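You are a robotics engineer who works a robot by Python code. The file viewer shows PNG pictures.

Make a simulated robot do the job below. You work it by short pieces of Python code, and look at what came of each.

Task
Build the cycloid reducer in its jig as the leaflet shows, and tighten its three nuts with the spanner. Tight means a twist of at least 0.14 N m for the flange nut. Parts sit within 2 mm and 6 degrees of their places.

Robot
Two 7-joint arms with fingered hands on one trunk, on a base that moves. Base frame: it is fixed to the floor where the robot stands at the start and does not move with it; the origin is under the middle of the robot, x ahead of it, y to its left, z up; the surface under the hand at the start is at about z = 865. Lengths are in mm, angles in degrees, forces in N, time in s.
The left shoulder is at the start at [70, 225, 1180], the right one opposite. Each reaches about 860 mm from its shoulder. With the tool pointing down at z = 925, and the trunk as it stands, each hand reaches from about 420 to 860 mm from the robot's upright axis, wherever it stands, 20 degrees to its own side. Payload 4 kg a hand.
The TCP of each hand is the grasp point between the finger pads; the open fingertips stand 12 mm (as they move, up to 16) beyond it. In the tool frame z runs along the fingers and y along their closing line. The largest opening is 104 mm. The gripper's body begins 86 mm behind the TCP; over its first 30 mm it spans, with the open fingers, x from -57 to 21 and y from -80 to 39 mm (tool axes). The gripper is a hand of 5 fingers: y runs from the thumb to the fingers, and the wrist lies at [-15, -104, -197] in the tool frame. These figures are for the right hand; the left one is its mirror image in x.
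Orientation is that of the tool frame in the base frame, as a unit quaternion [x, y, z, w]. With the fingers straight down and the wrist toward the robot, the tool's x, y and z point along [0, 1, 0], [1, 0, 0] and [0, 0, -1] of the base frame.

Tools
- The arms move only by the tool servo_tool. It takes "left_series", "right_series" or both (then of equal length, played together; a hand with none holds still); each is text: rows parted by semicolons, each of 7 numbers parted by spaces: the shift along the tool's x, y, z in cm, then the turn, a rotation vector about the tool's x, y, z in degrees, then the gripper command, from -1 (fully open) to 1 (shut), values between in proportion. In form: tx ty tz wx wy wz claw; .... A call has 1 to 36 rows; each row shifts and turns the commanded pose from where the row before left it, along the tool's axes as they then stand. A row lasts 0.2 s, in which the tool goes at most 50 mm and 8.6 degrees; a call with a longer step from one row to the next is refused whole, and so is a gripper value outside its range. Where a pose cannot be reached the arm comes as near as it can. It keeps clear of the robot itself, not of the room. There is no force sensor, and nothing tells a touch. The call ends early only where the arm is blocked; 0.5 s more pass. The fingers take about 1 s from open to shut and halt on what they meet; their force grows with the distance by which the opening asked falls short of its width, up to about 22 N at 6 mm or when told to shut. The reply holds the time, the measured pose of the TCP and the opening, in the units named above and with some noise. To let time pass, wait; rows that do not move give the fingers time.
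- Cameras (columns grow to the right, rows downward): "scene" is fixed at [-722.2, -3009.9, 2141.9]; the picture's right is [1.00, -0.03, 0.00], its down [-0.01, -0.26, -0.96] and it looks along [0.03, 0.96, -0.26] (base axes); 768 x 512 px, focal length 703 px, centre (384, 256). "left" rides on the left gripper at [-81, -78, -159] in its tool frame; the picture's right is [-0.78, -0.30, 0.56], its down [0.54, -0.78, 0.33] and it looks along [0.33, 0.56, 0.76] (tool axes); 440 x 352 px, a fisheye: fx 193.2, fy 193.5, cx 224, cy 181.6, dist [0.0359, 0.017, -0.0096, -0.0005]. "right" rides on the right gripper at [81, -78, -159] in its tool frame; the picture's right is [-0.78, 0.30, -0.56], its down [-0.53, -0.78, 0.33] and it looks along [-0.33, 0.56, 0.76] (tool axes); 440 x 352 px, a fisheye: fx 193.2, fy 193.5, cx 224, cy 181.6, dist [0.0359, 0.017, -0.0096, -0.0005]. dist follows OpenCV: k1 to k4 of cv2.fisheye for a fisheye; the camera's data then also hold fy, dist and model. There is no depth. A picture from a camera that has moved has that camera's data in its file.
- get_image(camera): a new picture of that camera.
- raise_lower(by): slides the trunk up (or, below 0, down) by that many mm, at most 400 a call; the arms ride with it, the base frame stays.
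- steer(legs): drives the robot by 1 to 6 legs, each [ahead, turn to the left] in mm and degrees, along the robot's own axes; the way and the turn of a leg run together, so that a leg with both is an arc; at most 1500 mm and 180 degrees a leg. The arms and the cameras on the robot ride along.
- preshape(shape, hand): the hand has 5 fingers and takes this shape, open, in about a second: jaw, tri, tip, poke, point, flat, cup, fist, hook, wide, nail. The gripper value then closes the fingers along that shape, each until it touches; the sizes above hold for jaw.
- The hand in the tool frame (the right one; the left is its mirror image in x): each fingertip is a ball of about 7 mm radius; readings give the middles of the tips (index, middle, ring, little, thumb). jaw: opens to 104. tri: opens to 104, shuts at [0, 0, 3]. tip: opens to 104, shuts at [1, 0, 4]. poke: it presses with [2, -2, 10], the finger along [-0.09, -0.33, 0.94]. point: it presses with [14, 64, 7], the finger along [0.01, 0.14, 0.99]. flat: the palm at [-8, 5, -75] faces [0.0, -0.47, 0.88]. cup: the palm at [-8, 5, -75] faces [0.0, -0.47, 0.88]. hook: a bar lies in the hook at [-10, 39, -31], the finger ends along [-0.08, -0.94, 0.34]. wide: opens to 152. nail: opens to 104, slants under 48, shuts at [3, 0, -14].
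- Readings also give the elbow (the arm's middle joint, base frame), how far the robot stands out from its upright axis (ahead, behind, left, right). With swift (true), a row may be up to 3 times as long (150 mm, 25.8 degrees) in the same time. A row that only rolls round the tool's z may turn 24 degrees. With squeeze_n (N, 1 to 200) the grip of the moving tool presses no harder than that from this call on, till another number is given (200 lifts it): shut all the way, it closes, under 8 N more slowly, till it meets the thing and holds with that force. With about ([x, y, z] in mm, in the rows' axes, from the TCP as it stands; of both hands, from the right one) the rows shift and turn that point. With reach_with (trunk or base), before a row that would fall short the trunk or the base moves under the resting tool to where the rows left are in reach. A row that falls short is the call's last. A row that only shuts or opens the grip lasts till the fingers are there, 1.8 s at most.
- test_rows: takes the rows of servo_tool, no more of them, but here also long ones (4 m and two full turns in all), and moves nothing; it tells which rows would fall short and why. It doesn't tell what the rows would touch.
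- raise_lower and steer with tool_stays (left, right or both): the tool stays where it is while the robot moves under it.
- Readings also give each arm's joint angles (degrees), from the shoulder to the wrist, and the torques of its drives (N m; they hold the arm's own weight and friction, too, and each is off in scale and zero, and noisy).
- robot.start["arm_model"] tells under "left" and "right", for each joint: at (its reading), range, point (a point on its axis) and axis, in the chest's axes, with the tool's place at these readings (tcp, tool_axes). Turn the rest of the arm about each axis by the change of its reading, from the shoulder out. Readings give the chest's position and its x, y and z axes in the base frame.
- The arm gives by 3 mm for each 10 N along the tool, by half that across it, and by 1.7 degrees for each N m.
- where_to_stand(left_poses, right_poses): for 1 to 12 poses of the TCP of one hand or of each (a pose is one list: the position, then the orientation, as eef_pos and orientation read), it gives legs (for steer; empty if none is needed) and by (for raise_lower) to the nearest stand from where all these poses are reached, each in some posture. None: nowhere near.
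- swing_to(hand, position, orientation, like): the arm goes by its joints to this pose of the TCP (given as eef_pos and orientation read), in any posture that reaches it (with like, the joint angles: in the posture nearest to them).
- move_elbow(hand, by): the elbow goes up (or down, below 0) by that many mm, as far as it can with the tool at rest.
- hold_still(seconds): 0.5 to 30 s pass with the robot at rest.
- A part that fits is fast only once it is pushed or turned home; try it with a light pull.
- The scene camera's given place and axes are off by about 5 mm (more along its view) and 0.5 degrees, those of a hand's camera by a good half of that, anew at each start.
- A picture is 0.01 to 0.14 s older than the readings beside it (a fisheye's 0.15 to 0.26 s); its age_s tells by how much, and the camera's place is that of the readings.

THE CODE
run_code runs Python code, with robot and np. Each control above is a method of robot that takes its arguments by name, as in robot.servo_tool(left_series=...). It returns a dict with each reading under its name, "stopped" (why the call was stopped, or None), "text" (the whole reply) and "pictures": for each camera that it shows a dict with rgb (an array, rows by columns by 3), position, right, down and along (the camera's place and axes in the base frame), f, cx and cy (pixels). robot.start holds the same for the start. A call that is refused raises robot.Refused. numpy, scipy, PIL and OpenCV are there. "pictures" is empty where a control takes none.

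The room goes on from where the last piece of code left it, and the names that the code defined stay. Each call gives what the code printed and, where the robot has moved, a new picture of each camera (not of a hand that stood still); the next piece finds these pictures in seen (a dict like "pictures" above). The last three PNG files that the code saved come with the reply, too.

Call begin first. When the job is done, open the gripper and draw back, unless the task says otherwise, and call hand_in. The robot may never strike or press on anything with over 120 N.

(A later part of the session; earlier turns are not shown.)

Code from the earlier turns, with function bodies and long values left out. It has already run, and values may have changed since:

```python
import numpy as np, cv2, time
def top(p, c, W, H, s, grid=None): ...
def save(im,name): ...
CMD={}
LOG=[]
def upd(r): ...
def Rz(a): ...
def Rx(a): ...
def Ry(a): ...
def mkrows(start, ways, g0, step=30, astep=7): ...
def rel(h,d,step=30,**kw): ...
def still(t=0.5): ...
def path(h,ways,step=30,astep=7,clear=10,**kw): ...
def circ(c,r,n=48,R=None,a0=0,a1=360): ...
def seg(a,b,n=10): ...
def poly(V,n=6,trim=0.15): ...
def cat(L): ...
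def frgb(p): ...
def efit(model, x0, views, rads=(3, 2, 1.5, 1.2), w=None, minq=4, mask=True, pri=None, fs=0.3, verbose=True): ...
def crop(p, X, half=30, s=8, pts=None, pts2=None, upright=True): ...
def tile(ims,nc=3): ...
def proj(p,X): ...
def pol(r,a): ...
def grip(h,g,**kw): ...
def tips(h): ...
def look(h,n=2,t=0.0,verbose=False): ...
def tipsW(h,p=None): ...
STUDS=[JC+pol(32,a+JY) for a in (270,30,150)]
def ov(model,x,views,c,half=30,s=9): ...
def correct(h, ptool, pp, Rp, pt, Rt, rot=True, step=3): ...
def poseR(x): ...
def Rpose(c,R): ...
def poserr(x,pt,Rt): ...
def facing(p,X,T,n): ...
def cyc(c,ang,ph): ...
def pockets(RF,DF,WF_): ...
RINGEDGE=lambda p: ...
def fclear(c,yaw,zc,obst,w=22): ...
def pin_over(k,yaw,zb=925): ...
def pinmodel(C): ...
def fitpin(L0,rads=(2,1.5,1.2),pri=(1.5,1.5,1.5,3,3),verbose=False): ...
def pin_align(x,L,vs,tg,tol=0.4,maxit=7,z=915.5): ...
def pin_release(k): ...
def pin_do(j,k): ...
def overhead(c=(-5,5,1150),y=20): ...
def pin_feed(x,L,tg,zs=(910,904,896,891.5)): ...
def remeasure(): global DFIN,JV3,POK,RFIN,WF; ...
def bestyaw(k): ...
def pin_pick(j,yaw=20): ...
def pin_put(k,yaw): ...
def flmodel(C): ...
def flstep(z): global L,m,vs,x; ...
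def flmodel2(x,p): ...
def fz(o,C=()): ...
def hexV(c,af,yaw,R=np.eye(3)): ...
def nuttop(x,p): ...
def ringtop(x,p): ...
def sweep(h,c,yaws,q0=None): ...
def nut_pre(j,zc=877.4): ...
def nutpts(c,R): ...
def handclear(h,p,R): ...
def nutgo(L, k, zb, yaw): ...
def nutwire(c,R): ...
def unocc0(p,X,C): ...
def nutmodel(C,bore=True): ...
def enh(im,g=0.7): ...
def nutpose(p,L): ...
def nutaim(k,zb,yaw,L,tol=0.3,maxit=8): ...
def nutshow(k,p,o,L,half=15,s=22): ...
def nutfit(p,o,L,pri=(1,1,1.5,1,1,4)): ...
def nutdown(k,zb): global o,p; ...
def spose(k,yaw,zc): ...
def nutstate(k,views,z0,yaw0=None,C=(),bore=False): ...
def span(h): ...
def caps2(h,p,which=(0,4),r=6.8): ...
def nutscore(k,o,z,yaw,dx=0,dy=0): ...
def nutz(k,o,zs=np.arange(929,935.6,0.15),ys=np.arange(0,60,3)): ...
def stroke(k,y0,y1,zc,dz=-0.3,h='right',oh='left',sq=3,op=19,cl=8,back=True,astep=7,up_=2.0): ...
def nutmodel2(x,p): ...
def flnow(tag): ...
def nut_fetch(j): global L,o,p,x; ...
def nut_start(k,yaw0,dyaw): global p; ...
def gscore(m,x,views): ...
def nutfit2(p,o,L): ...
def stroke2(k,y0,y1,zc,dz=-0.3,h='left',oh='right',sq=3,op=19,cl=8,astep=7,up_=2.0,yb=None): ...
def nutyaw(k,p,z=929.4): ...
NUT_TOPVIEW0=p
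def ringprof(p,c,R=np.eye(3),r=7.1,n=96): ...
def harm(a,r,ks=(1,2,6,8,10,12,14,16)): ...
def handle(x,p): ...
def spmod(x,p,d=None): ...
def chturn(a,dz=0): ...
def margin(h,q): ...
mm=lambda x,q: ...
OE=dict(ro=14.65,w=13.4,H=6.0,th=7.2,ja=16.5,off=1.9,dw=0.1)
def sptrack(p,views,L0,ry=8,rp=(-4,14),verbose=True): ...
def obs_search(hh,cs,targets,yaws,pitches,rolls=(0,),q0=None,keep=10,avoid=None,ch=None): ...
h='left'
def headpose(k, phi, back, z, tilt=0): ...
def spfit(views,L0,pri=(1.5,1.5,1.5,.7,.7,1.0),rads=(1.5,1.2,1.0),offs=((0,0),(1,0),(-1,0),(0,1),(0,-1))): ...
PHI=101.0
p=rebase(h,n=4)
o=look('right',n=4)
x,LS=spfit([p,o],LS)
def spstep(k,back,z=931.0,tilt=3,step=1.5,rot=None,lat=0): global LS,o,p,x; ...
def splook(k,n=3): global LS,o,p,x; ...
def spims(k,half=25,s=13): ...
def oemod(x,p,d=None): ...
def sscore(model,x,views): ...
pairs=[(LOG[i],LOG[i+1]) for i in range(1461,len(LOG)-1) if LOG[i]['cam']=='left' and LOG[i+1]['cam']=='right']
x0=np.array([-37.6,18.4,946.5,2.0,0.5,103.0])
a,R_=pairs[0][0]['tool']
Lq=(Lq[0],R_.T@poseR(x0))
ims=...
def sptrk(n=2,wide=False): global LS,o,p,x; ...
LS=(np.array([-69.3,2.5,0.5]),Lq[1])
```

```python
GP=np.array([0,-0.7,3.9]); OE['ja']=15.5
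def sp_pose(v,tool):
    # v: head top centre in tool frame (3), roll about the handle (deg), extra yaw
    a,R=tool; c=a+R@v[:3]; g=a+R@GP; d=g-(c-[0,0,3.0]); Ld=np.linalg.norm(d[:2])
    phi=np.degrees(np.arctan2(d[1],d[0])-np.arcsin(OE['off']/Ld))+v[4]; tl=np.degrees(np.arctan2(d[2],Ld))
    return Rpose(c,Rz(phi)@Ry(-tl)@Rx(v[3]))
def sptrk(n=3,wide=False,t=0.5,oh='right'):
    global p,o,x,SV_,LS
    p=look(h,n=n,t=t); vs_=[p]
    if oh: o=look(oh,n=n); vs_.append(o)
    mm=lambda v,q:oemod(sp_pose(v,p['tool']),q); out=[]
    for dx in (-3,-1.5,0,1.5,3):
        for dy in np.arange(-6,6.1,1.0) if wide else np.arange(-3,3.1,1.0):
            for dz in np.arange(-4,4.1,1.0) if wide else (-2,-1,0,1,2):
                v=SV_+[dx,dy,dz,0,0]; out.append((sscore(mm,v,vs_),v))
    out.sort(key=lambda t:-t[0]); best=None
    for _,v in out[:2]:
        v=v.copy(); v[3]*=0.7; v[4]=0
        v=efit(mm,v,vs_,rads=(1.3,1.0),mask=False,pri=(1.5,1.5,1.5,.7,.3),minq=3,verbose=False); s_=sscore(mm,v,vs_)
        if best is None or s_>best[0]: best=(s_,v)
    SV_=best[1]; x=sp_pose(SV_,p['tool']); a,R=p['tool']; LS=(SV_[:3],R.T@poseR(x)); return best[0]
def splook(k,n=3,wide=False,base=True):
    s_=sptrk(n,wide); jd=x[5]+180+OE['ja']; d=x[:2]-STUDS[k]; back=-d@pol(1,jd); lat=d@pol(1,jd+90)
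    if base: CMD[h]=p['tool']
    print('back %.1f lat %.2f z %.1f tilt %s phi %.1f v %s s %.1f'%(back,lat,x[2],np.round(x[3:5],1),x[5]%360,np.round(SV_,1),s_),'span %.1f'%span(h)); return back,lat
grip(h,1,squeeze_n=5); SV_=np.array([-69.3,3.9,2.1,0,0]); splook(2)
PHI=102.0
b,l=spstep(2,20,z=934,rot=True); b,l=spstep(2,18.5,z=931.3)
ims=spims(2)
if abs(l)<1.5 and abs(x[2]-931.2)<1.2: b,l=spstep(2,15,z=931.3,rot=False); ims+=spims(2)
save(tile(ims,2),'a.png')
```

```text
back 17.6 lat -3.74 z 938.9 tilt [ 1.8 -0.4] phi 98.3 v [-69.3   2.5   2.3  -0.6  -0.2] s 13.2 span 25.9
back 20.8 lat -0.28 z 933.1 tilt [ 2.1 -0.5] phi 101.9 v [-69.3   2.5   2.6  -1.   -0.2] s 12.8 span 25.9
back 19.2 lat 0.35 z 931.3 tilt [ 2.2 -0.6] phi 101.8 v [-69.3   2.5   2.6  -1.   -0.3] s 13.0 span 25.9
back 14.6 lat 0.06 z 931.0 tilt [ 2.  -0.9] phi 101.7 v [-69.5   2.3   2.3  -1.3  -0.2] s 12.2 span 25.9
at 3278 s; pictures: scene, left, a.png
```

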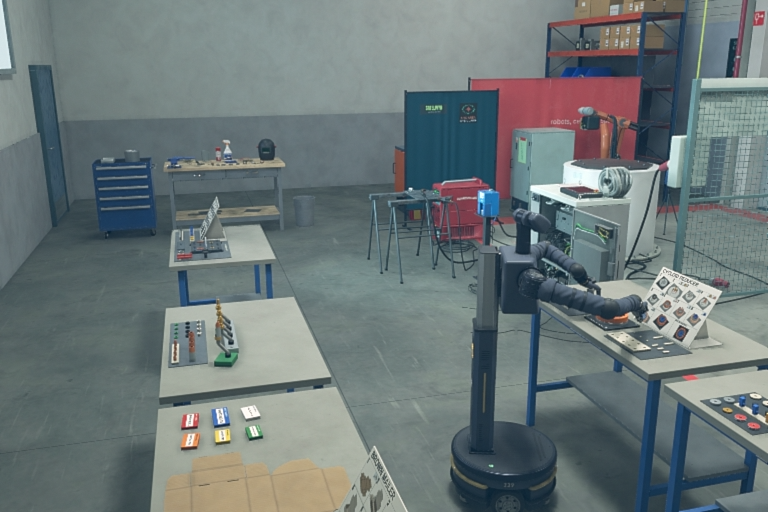

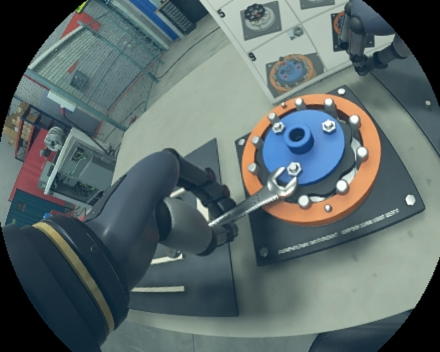

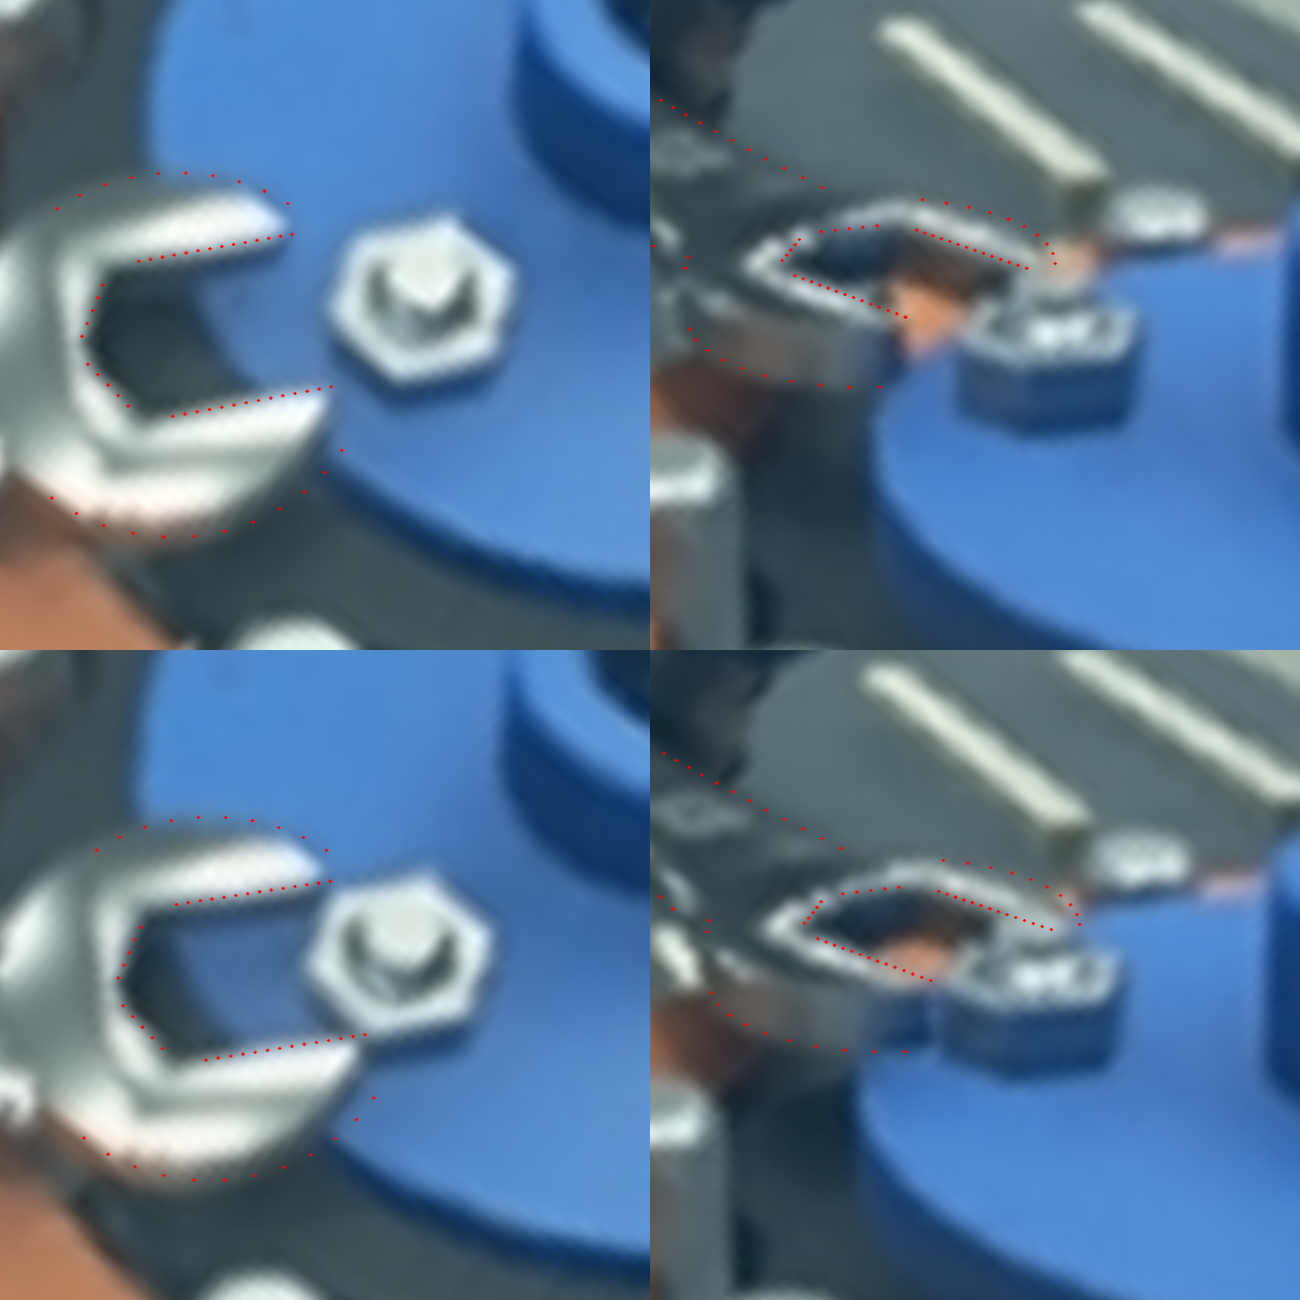

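```python
def spslide(k,backs,z=931.0):
    v0=SV_.copy()
    for bk in backs:
        b,l=spstep(k,bk,z=z,rot=False)
        if SV_[0]-v0[0]>1.3 or b>bk+2.2: print('BLOCKED'); return False
    return True
ok=spslide(2,(11.5,8,4.5,1.2))
save(tile([crop(v,[*STUDS[2],928],25,13) for v in (p,o)]+spims(2),2),'a.png')
```

```text
back 14.6 lat -0.71 z 930.8 tilt [ 1.9 -0.9] phi 100.5 v [-68.    0.7   2.1  -1.3  -0.1] s 12.4 span 25.9
BLOCKED
at 3279 s; pictures: scene, a.png
```

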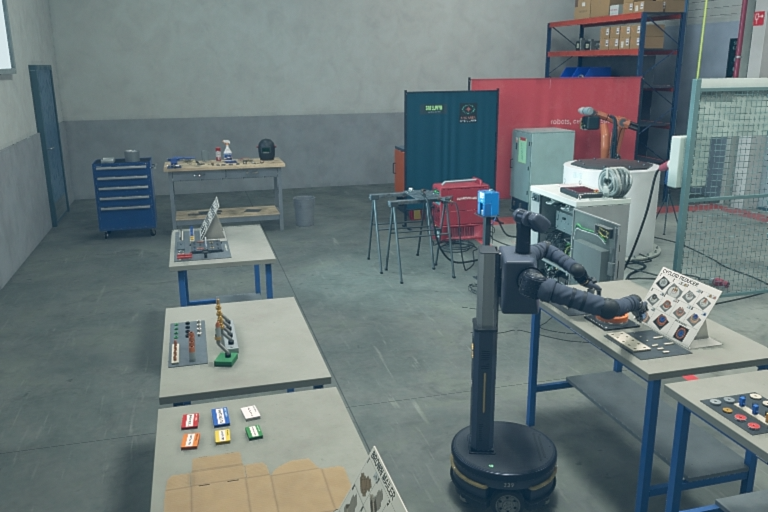

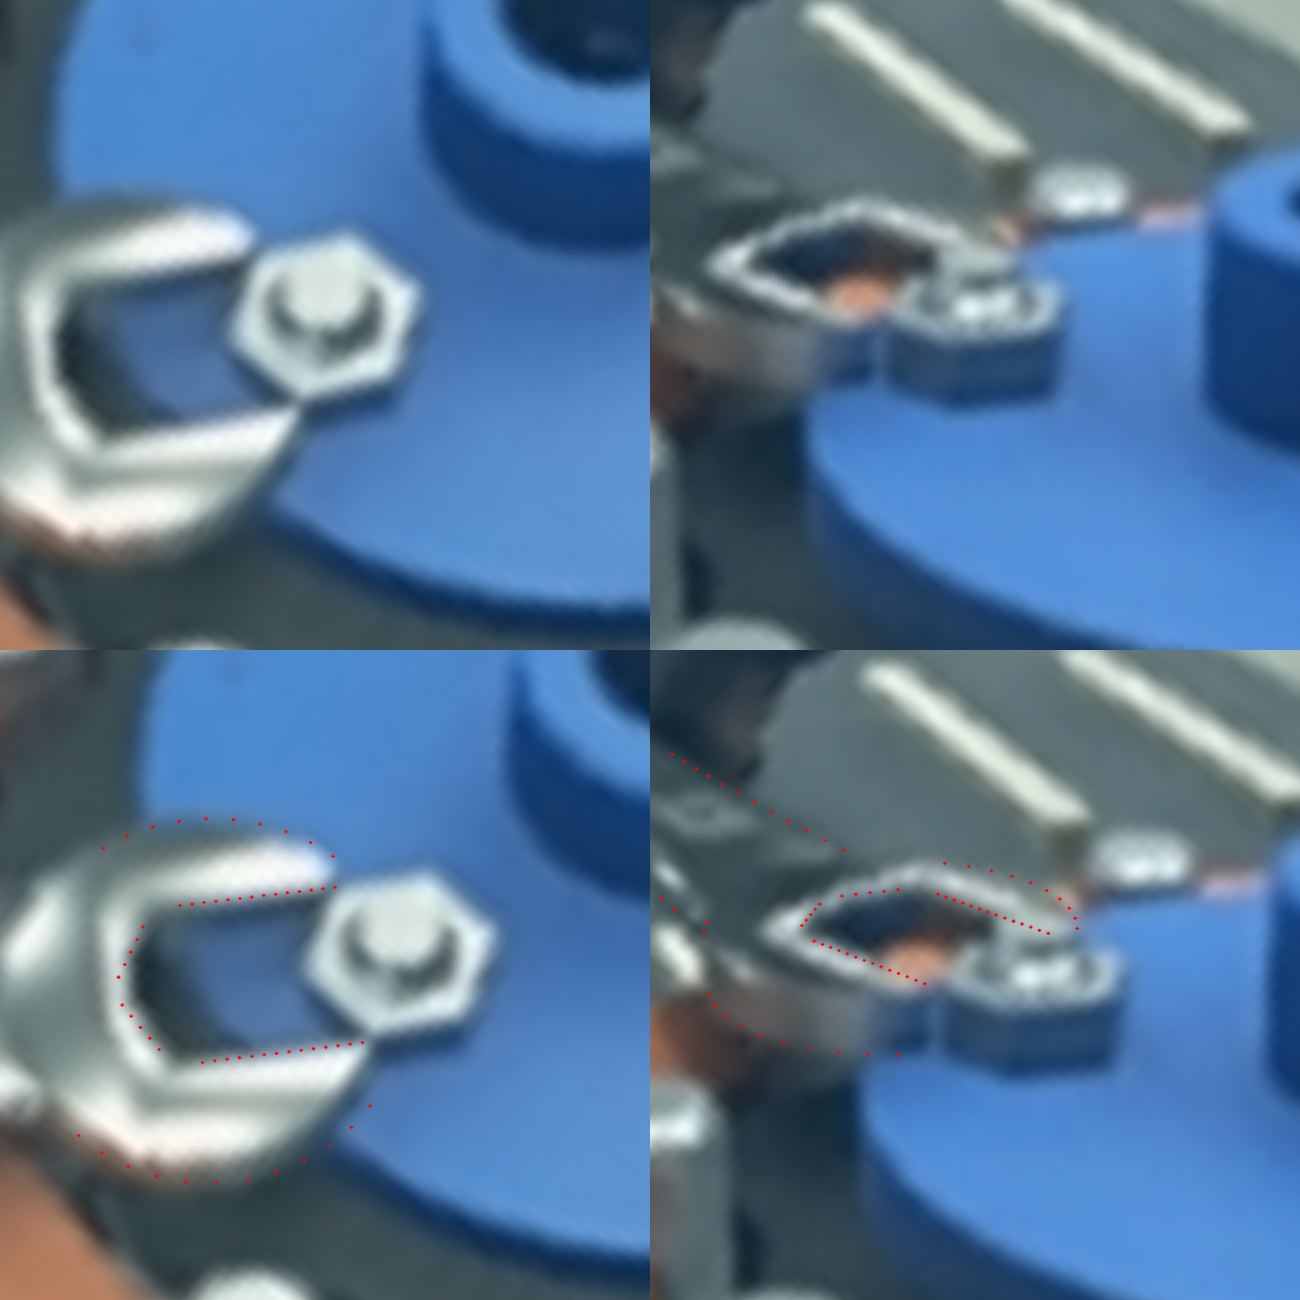

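```python
jd=x[5]+180+OE['ja']; pb=p; xb=x.copy()
rel(h,[*(-pol(6.5,jd)),0],step=2); splook(2)
def nutyaw2(k,p,z=929.2):
    def mm(x,q):
        X,T=poly(hexV([x[1],x[2],z],12.9,x[0]),6,0.1); return X,T,np.array([.6,.3,0.])
    ys=np.arange(0,60,1.0); sc=[]
    for y in ys:
        X,T,W=mm([y,*STUDS[k]],p); sc.append(sscore(lambda x,q:(X,T,np.tile(W,(len(X),1)),np.ones(len(X),bool)),None,[p]))
    x=efit(mm,[ys[int(np.argmax(sc))],*STUDS[k]],[p],rads=(1.2,1.0),mask=False,pri=(20,.3,.3),verbose=False)
    return round(float(x[0]%60),1),round(float(efit.sd[0]),1)
def jawdir(p,x):
    z=x[2]-0.6
    def mm(v,q):
        J=Rz(v[0]); c=np.array([x[0],x[1],z]); return (*cat([seg(c+J@[-2,v[1],0],c+J@[9,v[1],0],14),seg(c+J@[9,v[2],0],c+J@[-2,v[2],0],14)]),np.array([.5,.35,.15]))
    v=efit(mm,[x[5]+180+OE['ja'],6.8,-6.8],[p],rads=(1.3,1.0),mask=False,pri=(20,1,1),verbose=False); return np.round([v[0]%60,v[1],v[2]],1)
print('nut',[nutyaw2(2,q) for q in (p,LOG[1463],NUT_TOPVIEW0)],'jaw',jawdir(p,x),jawdir(pb,xb),'model jaw',(x[5]+180+OE['ja'])%60)
print('others',[(nutyaw2(k,p),nutyaw2(k,NUT_TOPVIEW0)) for k in (0,1)])
save(top(p,[*(np.array(STUDS[2])+[-4,8]),929.8],50,50,20),'a.png')
```

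```text
back 19.3 lat -0.69 z 930.5 tilt [ 2.  -0.9] phi 101.1 v [-68.9   1.4   2.3  -1.2  -0.1] s 12.9 span 25.9
nut [(0.2, 2.0), (58.4, 2.0), (58.5, 2.0)] jaw [54.8  6.8 -6.8] [54.3  7.1 -7. ] model jaw 56.55156867283961
others [((36.7, 2.2), (36.9, 2.0)), ((12.4, 2.5), (10.0, 2.1))]
at 3280 s; pictures: scene, left, a.png
```

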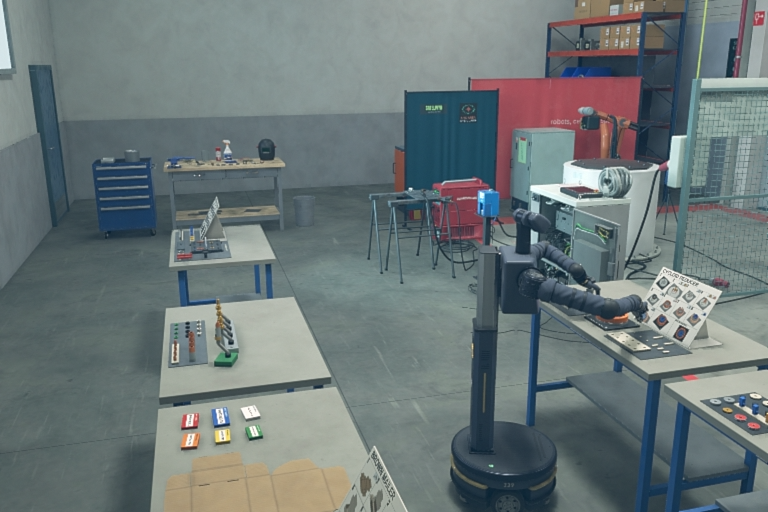

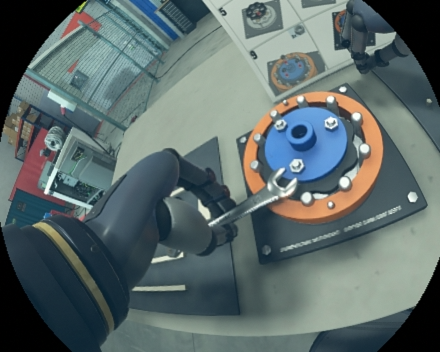

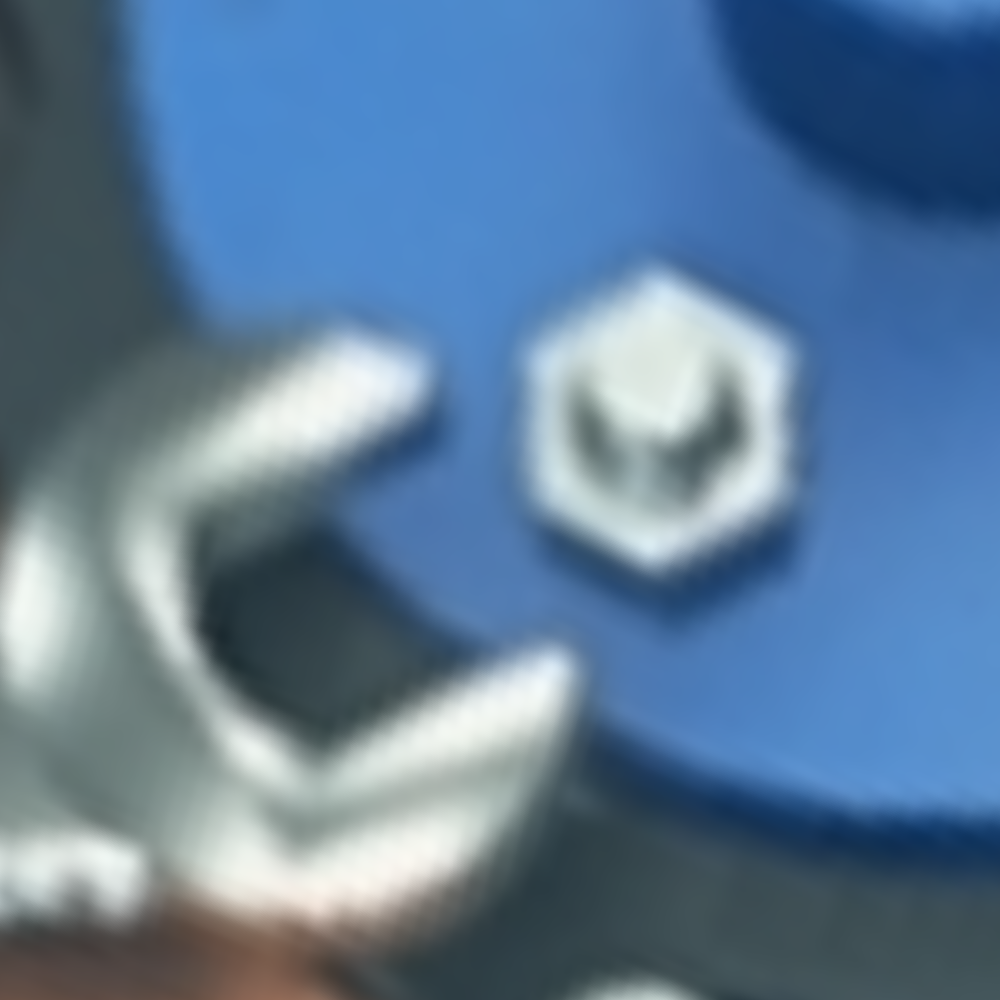

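```python
OE['ja']=14.5
def spenter(k,z=931.0,tries=5):
    b,l=splook(k)
    for t_ in range(tries):
        for i in range(4):
            e,a=poserr(x,*headpose(k,PHI,16.5,z,3))
            if 15.0<b<18 and abs(l)<0.4 and abs(x[2]-z)<1.0 and abs(a[2])<1.3: break
            b,l=spstep(k,16.3 if b>15 or i else 17,z=z)
        v0=SV_.copy(); b0=b
        b,l=spstep(k,b-3.6,z=z,rot=False,step=1.2)
        if b<13.6: return True
        jd=x[5]+180+OE['ja']; sg=-np.sign(l) if abs(l)>0.1 else 1
        a0=CMD[h][0]; u=np.r_[pol(1,jd),0]; w=np.r_[pol(1,jd+90),0]
        path(h,[(a0+1.8*sg*w-0.3*u,None),(None,None),(a0+0.5*sg*w+1.0*u,None)],step=1.2); b,l=splook(k)
        if b<13.6: return True
        rel(h,-4.5*u,step=2); b,l=splook(k)
    return False
PHI=105.0
ok=spenter(2,tries=3); print(ok)
save(tile([crop(v,[*STUDS[2],928],25,13) for v in (p,o)]+spims(2),2),'a.png')
```

```text
back 19.1 lat -0.99 z 930.5 tilt [ 1.9 -0.6] phi 101.1 v [-69.1   1.5   2.3  -0.9  -0.1] s 12.9 span 25.9
back 15.0 lat -0.50 z 931.7 tilt [ 1.4 -0.9] phi 104.6 v [-69.4   1.    1.6  -1.2  -0.3] s 12.3 span 25.7
back 15.9 lat 1.11 z 931.5 tilt [ 1.  -0.2] phi 105.4 v [-69.6   2.1   1.4  -0.5  -0.4] s 12.6 span 25.7
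back 16.5 lat -0.27 z 931.0 tilt [1.  0.1] phi 105.4 v [-69.5   2.1   1.5  -0.1  -0.4] s 12.9 span 25.7
back 13.3 lat -0.61 z 931.2 tilt [ 1.1 -0.5] phi 104.5 v [-69.3   1.    1.4  -0.8  -0.3] s 12.0 span 25.5
True
at 3287 s; pictures: scene, left, a.png
```

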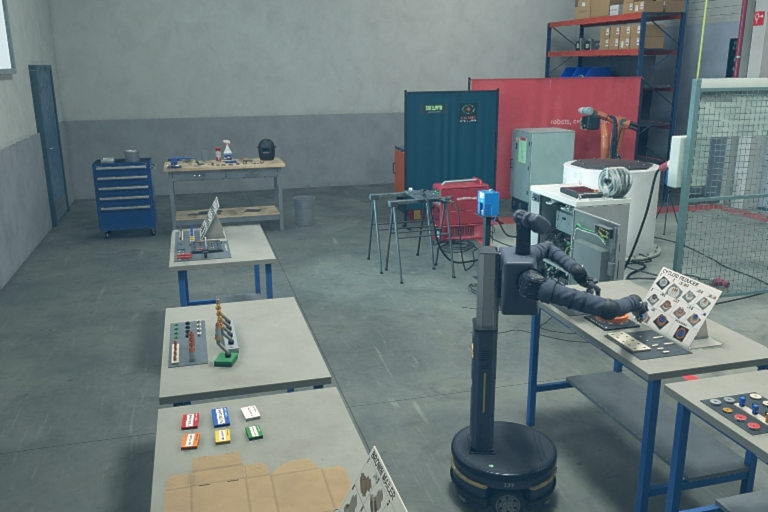

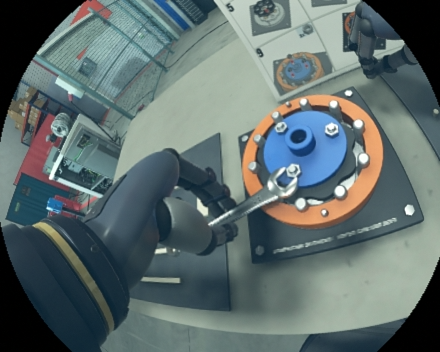

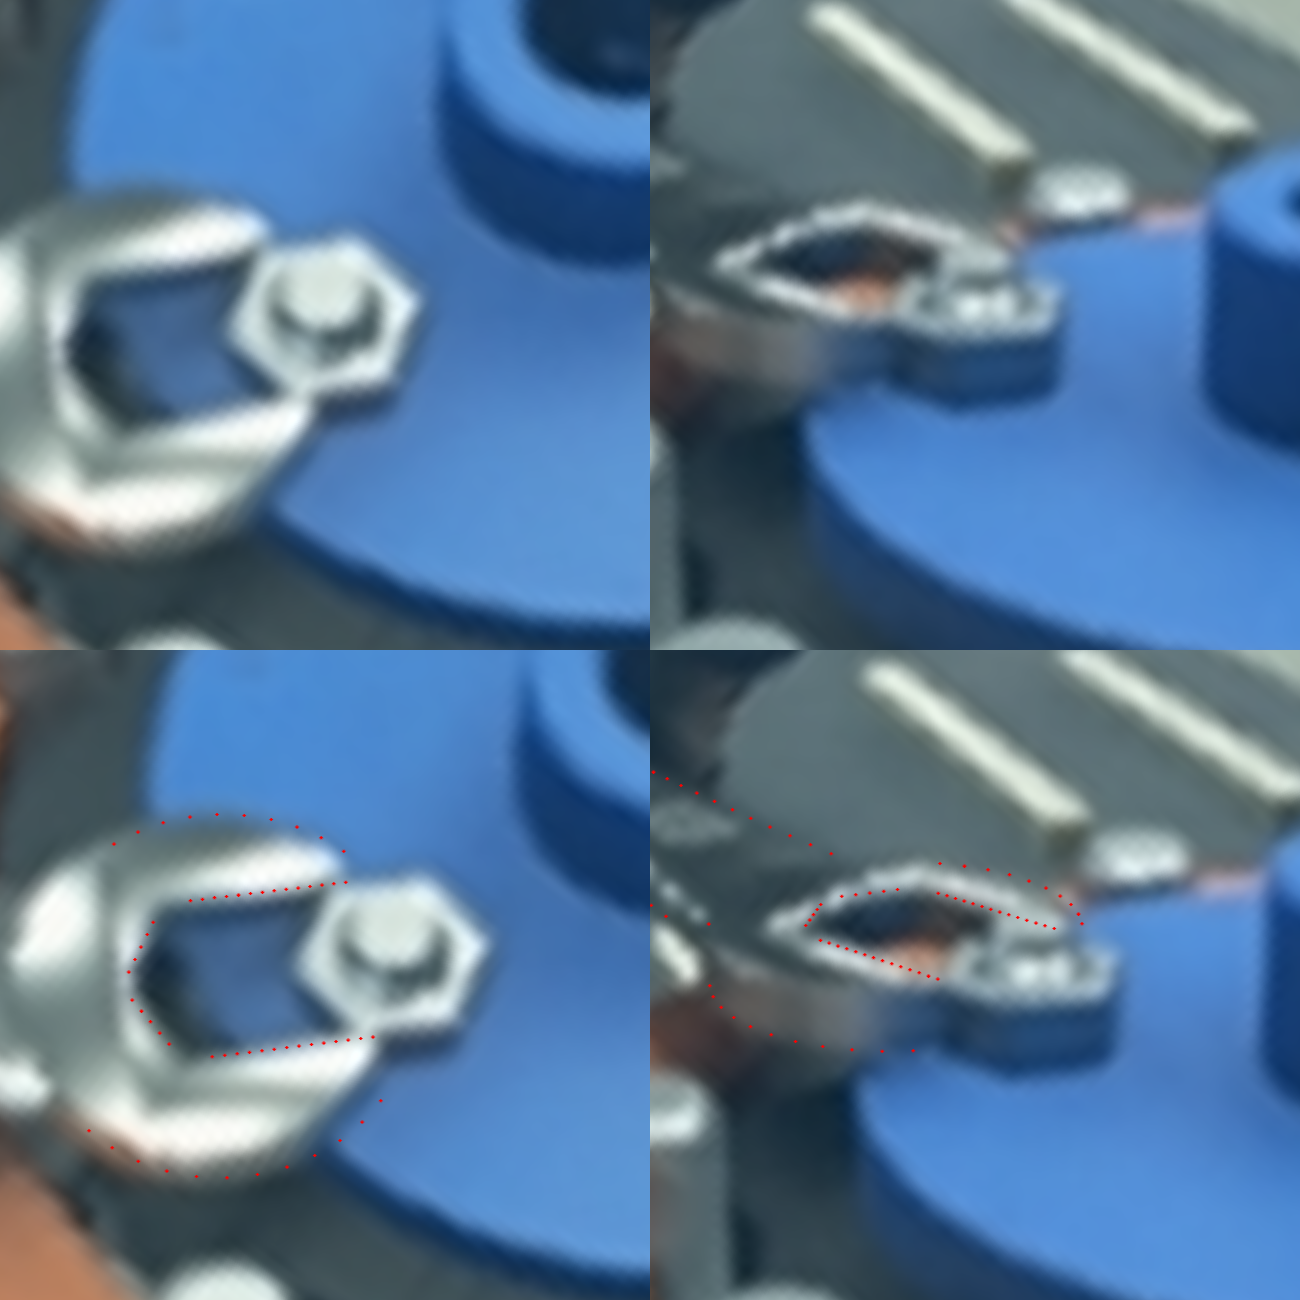

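```python
def spslide(k,target=0.8,step=4.0):
    b,l=splook(k); v0=SV_.copy()
    for i in range(6):
        if b<target+1.0: return True
        d=min(step,b-target); jd=x[5]+180+OE['ja']; rel(h,[*pol(d,jd),np.clip(931.0-x[2],-.5,.5)],step=1.5); b1,l=splook(k)
        if b-b1<0.4*d and b1>target+1.5: print('BLOCKED'); return False
        b=b1
    return b<target+1.5
ok=spslide(2); print(ok)
save(tile([crop(v,[*STUDS[2],928],25,13) for v in (p,o)]+spims(2),2),'a.png')
```

```text
back 13.5 lat -0.77 z 931.1 tilt [ 1.2 -0.9] phi 104.3 v [-69.3   0.7   1.3  -1.2  -0.3] s 11.8 span 25.5
back 9.3 lat -0.48 z 930.4 tilt [ 1.4 -0.3] phi 104.7 v [-69.1   1.2   1.8  -0.6  -0.3] s 11.5 span 25.3
back 6.4 lat -0.41 z 930.6 tilt [2.1 0.1] phi 105.1 v [-68.7   1.7   2.8  -0.4  -0.4] s 10.9 span 25.3
back 1.9 lat 0.18 z 930.8 tilt [ 2.3 -0. ] phi 105.6 v [-68.8   2.    2.9  -0.6  -0.2] s 10.8 span 25.6
back 1.4 lat -0.10 z 930.8 tilt [2.6 0. ] phi 105.0 v [-68.1   1.3   3.2  -0.7  -0.2] s 11.1 span 25.6
True
at 3293 s; pictures: scene, left, a.png
```

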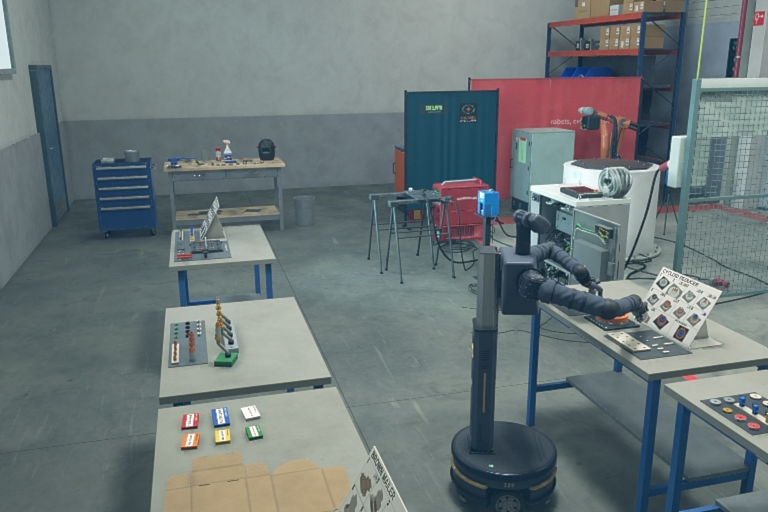

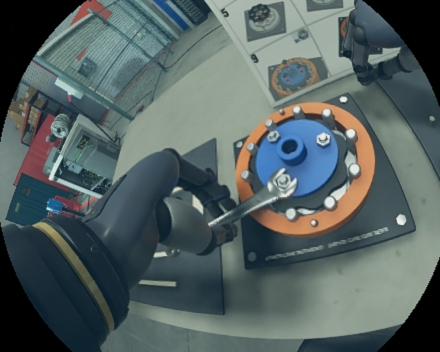

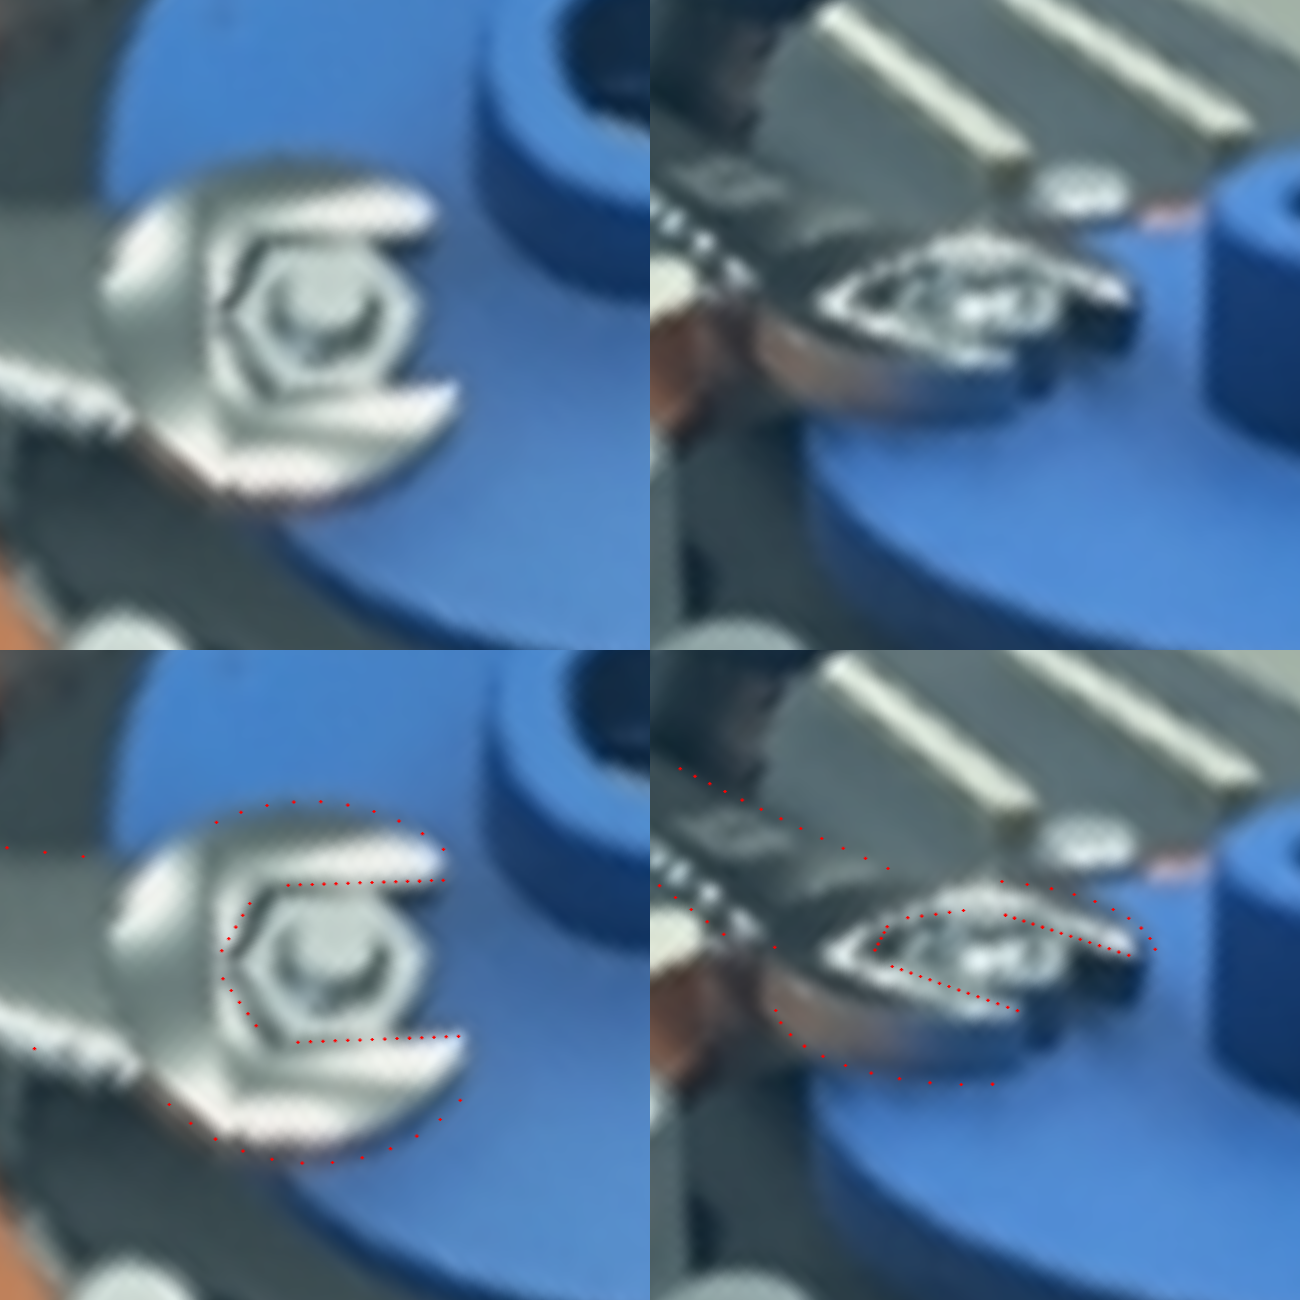

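```python
import inspect
print(h, PHI, OE)
b,l=splook(2,base=False)
print(CMD[h][0], p['tool'][0], np.round(x,2))
print(jawdir(p,x))
ims=spims(2)
print(type(ims))
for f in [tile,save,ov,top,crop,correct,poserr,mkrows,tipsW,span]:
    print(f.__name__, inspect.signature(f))
```

```text
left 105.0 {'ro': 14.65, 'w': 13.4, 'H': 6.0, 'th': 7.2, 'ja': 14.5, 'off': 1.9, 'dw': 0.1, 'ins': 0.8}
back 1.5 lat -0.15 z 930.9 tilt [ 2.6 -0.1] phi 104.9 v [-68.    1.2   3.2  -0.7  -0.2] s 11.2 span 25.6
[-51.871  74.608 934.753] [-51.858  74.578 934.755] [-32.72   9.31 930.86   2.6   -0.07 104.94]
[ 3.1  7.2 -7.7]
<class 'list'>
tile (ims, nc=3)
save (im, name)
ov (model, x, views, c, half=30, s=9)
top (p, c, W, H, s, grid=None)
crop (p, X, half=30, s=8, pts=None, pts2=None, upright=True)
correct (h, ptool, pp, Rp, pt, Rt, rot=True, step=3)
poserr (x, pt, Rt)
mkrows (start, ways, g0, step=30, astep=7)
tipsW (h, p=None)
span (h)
at 3293 s; pictures: scene
```

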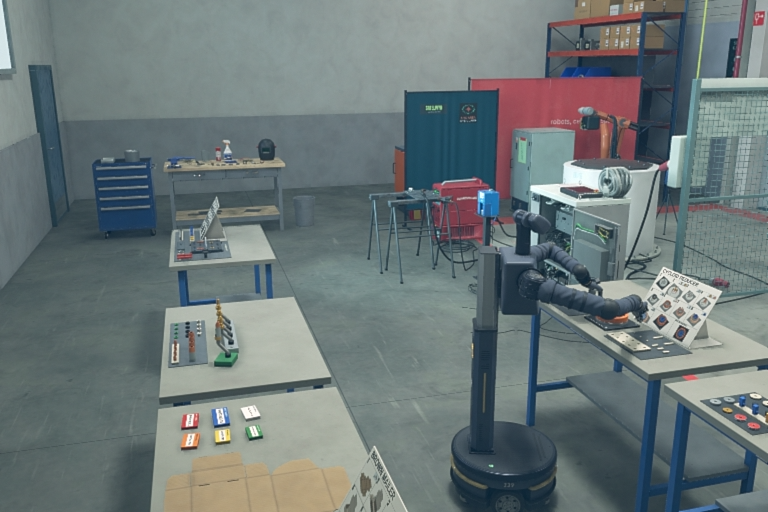

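```python
from PIL import Image
save(tile(spims(2),2),'a.png')
def raw(q,s=2): return np.array(Image.fromarray(np.clip(q['rgb'],0,255).astype(np.uint8)).resize((440*s,352*s),Image.LANCZOS))
save(tile([raw(p),raw(o)],2),'b.png')
print(np.round(tipsW(h),1))
print(p.keys())
r=robot.hold_still(seconds=0.5); print(r['text']); print([k for k in r])
```

```text
[[ -38.5   70.   931. ]
 [ -42.8   86.5  932.1]
 [ -67.    96.   998.4]
 [ -70.7  107.  1004. ]
 [ -65.7   72.2  931. ]]
dict_keys(['position', 'right', 'down', 'along', 'f', 'cx', 'cy', 'fy', 'dist', 'model', 'age_s', 'rgb', 'r', 'tag', 'cam', 'cmd', 'id', 'raw', 'g', 'f32', 'locinfo', 'tool'])
time_s: 3293.5
left_eef_pos: [450.0, 384.9, 933.3]
left_orientation: [0.506, 0.862, 0.023, 0.008]
left_opening: 7.8
left_shape: tri
left_fingertips: [[-8.0, 11.5, 4.2], [9.1, 11.7, 3.3], [25.3, -6.0, -63.7], [37.0, -6.5, -69.2], [1.2, -14.1, 3.1]]
left_joint angles: [84.0, 57.6, -94.9, 131.1, 43.4, -97.6, 107.1]
left_joint torques: [13.4, 2.33, 3.37, 1.51, -0.65, 0.03, 0.01]
left_elbow: [263.5, 639.7, 1158.5]
right_eef_pos: [617.8, 213.1, 911.4]
right_orientation: [0.165, 0.957, 0.143, 0.192]
right_opening: 0.1
right_shape: tri
right_fingertips: [[8.7, 4.2, 3.8], [-8.9, 3.3, 3.2], [-25.6, -4.4, -65.1], [-37.1, -6.0, -70.5], [0.6, -3.8, 3.3]]
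right_joint angles: [76.6, 16.2, -91.1, 72.2, 87.3, -22.0, -31.2]
right_joint torques: [23.74, -2.13, 10.94, 1.35, 0.02, 0.55, 0.34]
right_elbow: [318.2, -157.1, 1103.2]
trunk travel left (down, up): [-675.0, 265.0]
robot x, y, heading: [-35.9, 171.9, -4.5]
stands out: [686.0, 270.0, 558.0, 365.0]
chest position: [-38.4, 172.5, 1180.1]
chest axes: [[0.9964, -0.0852, -0.0001], [0.0852, 0.9964, -0.0003], [0.0002, 0.0003, 1.0]]
['stopped', 'text', 'time_s', 'left_eef_pos', 'left_orientation', 'left_opening', 'left_shape', 'left_fingertips', 'left_joint angles', 'left_joint torques', 'left_elbow', 'right_eef_pos', 'right_orientation', 'right_opening', 'right_shape', 'right_fingertips', 'right_joint angles', 'right_joint torques', 'right_elbow', 'trunk travel left (down, up)', 'robot x, y, heading', 'stands out', 'chest position', 'chest axes', 'pictures']
at 3294 s; pictures: scene, a.png, b.png
```

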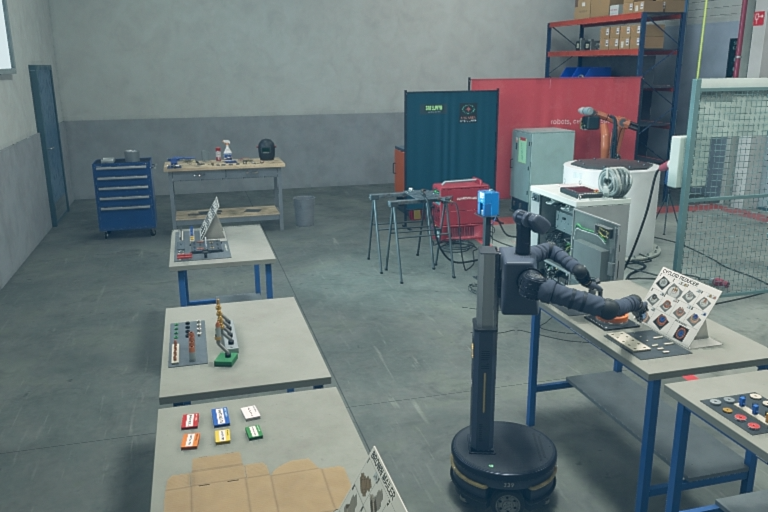

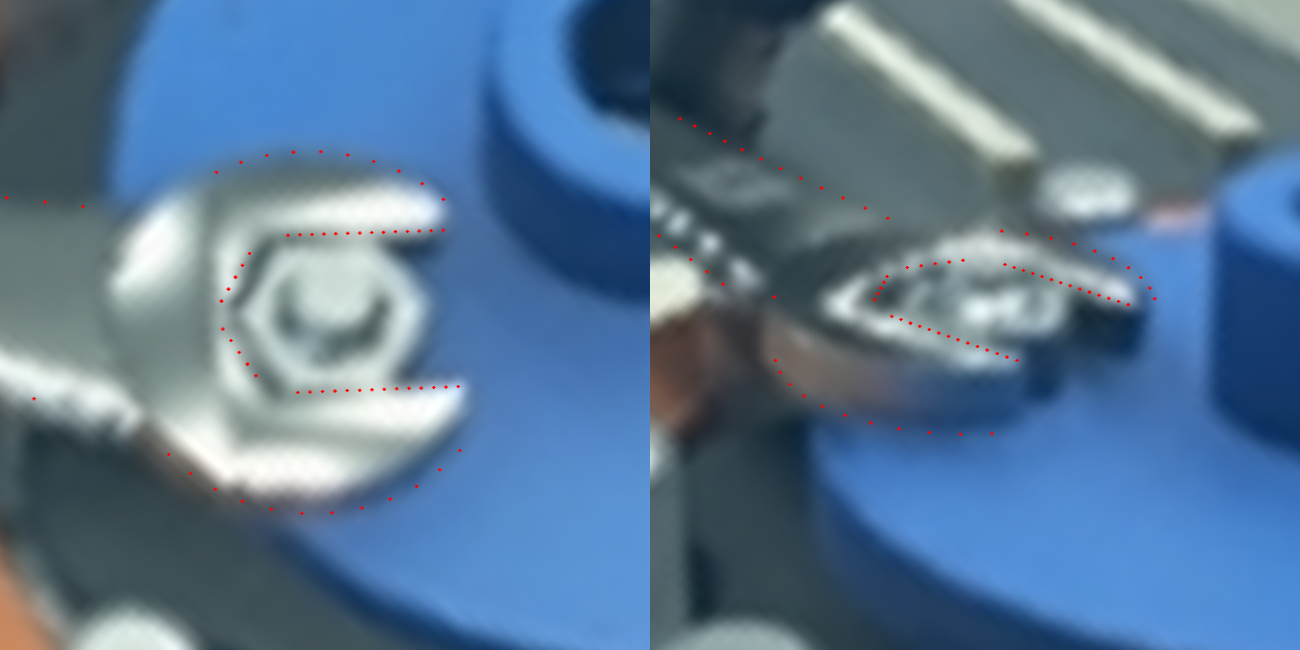

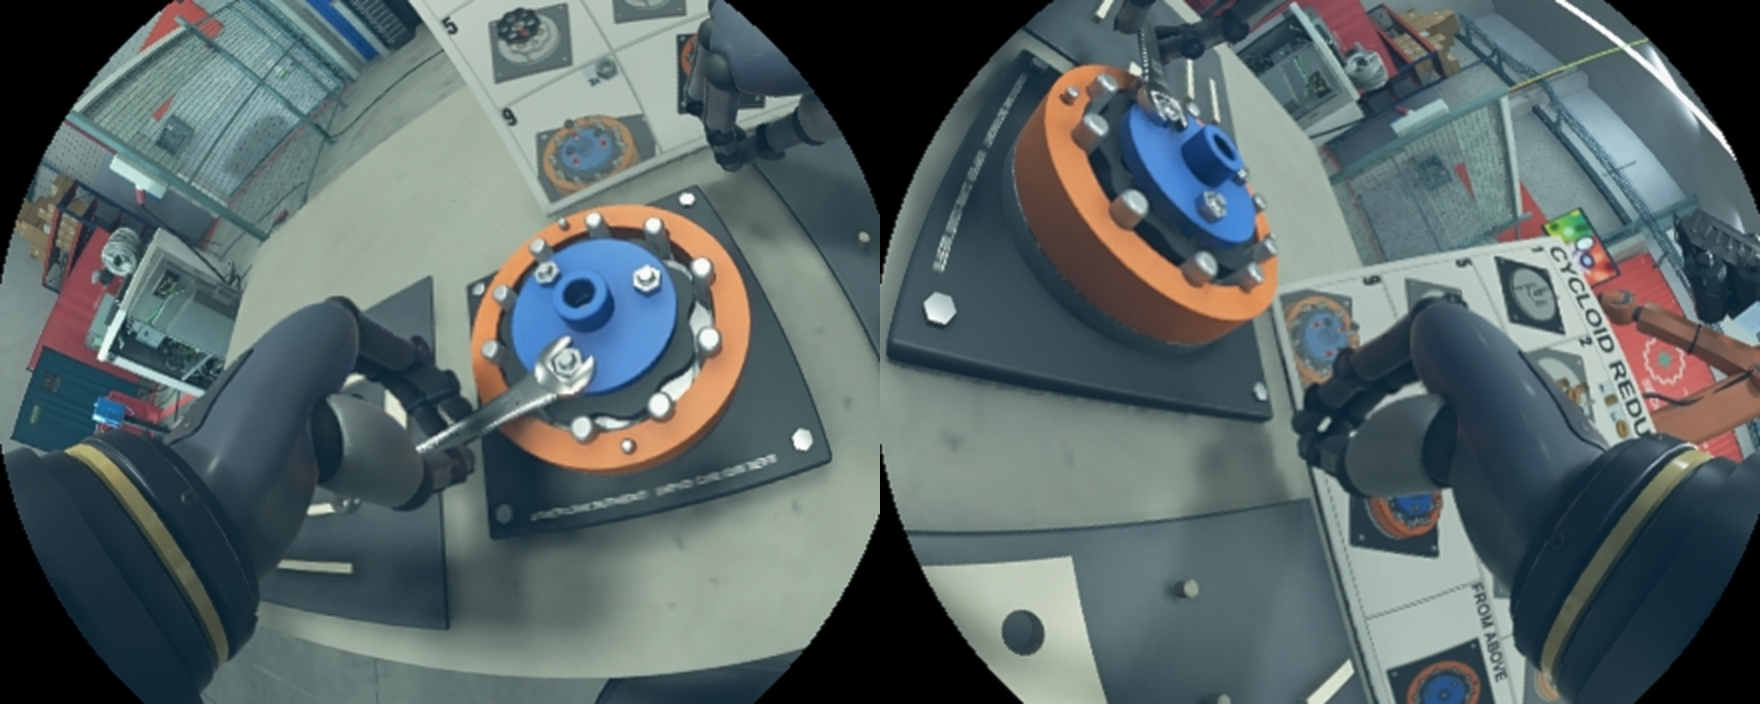

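```python
def yawof(R): return np.degrees(np.arctan2(R[1,1],R[0,1]))
LOG=[]
def turnlog(k,n=3):
    b,l=splook(k,n=n,base=False)
    c,Rc=CMD[h]; a,R=p['tool']; S=np.array(STUDS[k])
    angc=np.degrees(np.arctan2(*(c[:2]-S)[::-1])); anga=np.degrees(np.arctan2(*(a[:2]-S)[::-1]))
    tang=np.r_[pol(1,anga-90),0]
    r=robot.hold_still(seconds=0.5); upd(r)
    tw=np.array(r[h+'_fingertips'])
    LOG.append(dict(k=k,angc=angc,anga=anga,yc=yawof(Rc),ya=yawof(R),phi=x[5],lag=(c-a)@tang,v=SV_.copy(),tips=tw,tq=np.array(r[h+'_joint torques']),p=p,o=o,x=x.copy()))
    print('   cmd ang %.1f act %.1f | yaw cmd %.1f act %.1f | lag %.2f | phi-ang %.1f | jaw %s nut %s'%(angc,anga,yawof(Rc),yawof(R),(c-a)@tang,(x[5]-angc+180)%360-180,jawdir(p,x)[0],nutyaw2(k,p)), 'tips y',tw[[0,1,4],1],'tq',r[h+'_joint torques'])
    return b,l
def spturn(k,d,dr=0,dz=0):
    c,Rc=CMD[h]; S=np.r_[STUDS[k],0]
    n=max(1,int(np.ceil(abs(d)/1.0))); ways=[]
    for i in range(1,n+1):
        Q=Rz(d*i/n); u=Q@(c-S); u[2]=0; u/=np.linalg.norm(u)
        ways.append((S+Q@(c-S)+u*dr*i/n+np.array([0,0,dz*i/n]),Q@Rc))
    path(h,ways,step=3,astep=2)
turnlog(2)
for i in range(3):
    spturn(2,-2); turnlog(2)
def nutims(k,ls,W=44,s=9): return [enh(top(L['p'],np.r_[STUDS[k],929.5],W,W,s)) for L in ls]
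save(tile(nutims(2,LOG),4),'a.png')
```

```text
Traceback (most recent call last):
  File "code205", line 20, in <module>
    turnlog(2)
    ~~~~~~~^^^
  File "code205", line 4, in turnlog
    b,l=splook(k,n=n,base=False)
        ~~~~~~^^^^^^^^^^^^^^^^^^
  File "code197", line 23, in splook
    s_=sptrk(n,wide); jd=x[5]+180+OE['ja']; d=x[:2]-STUDS[k]; back=-d@pol(1,jd); lat=d@pol(1,jd+90)
  File "code197", line 9, in sptrk
    p=look(h,n=n,t=t); vs_=[p]
ValueError: too many values to unpack (expected 2)
at 3294 s; pictures: scene
```

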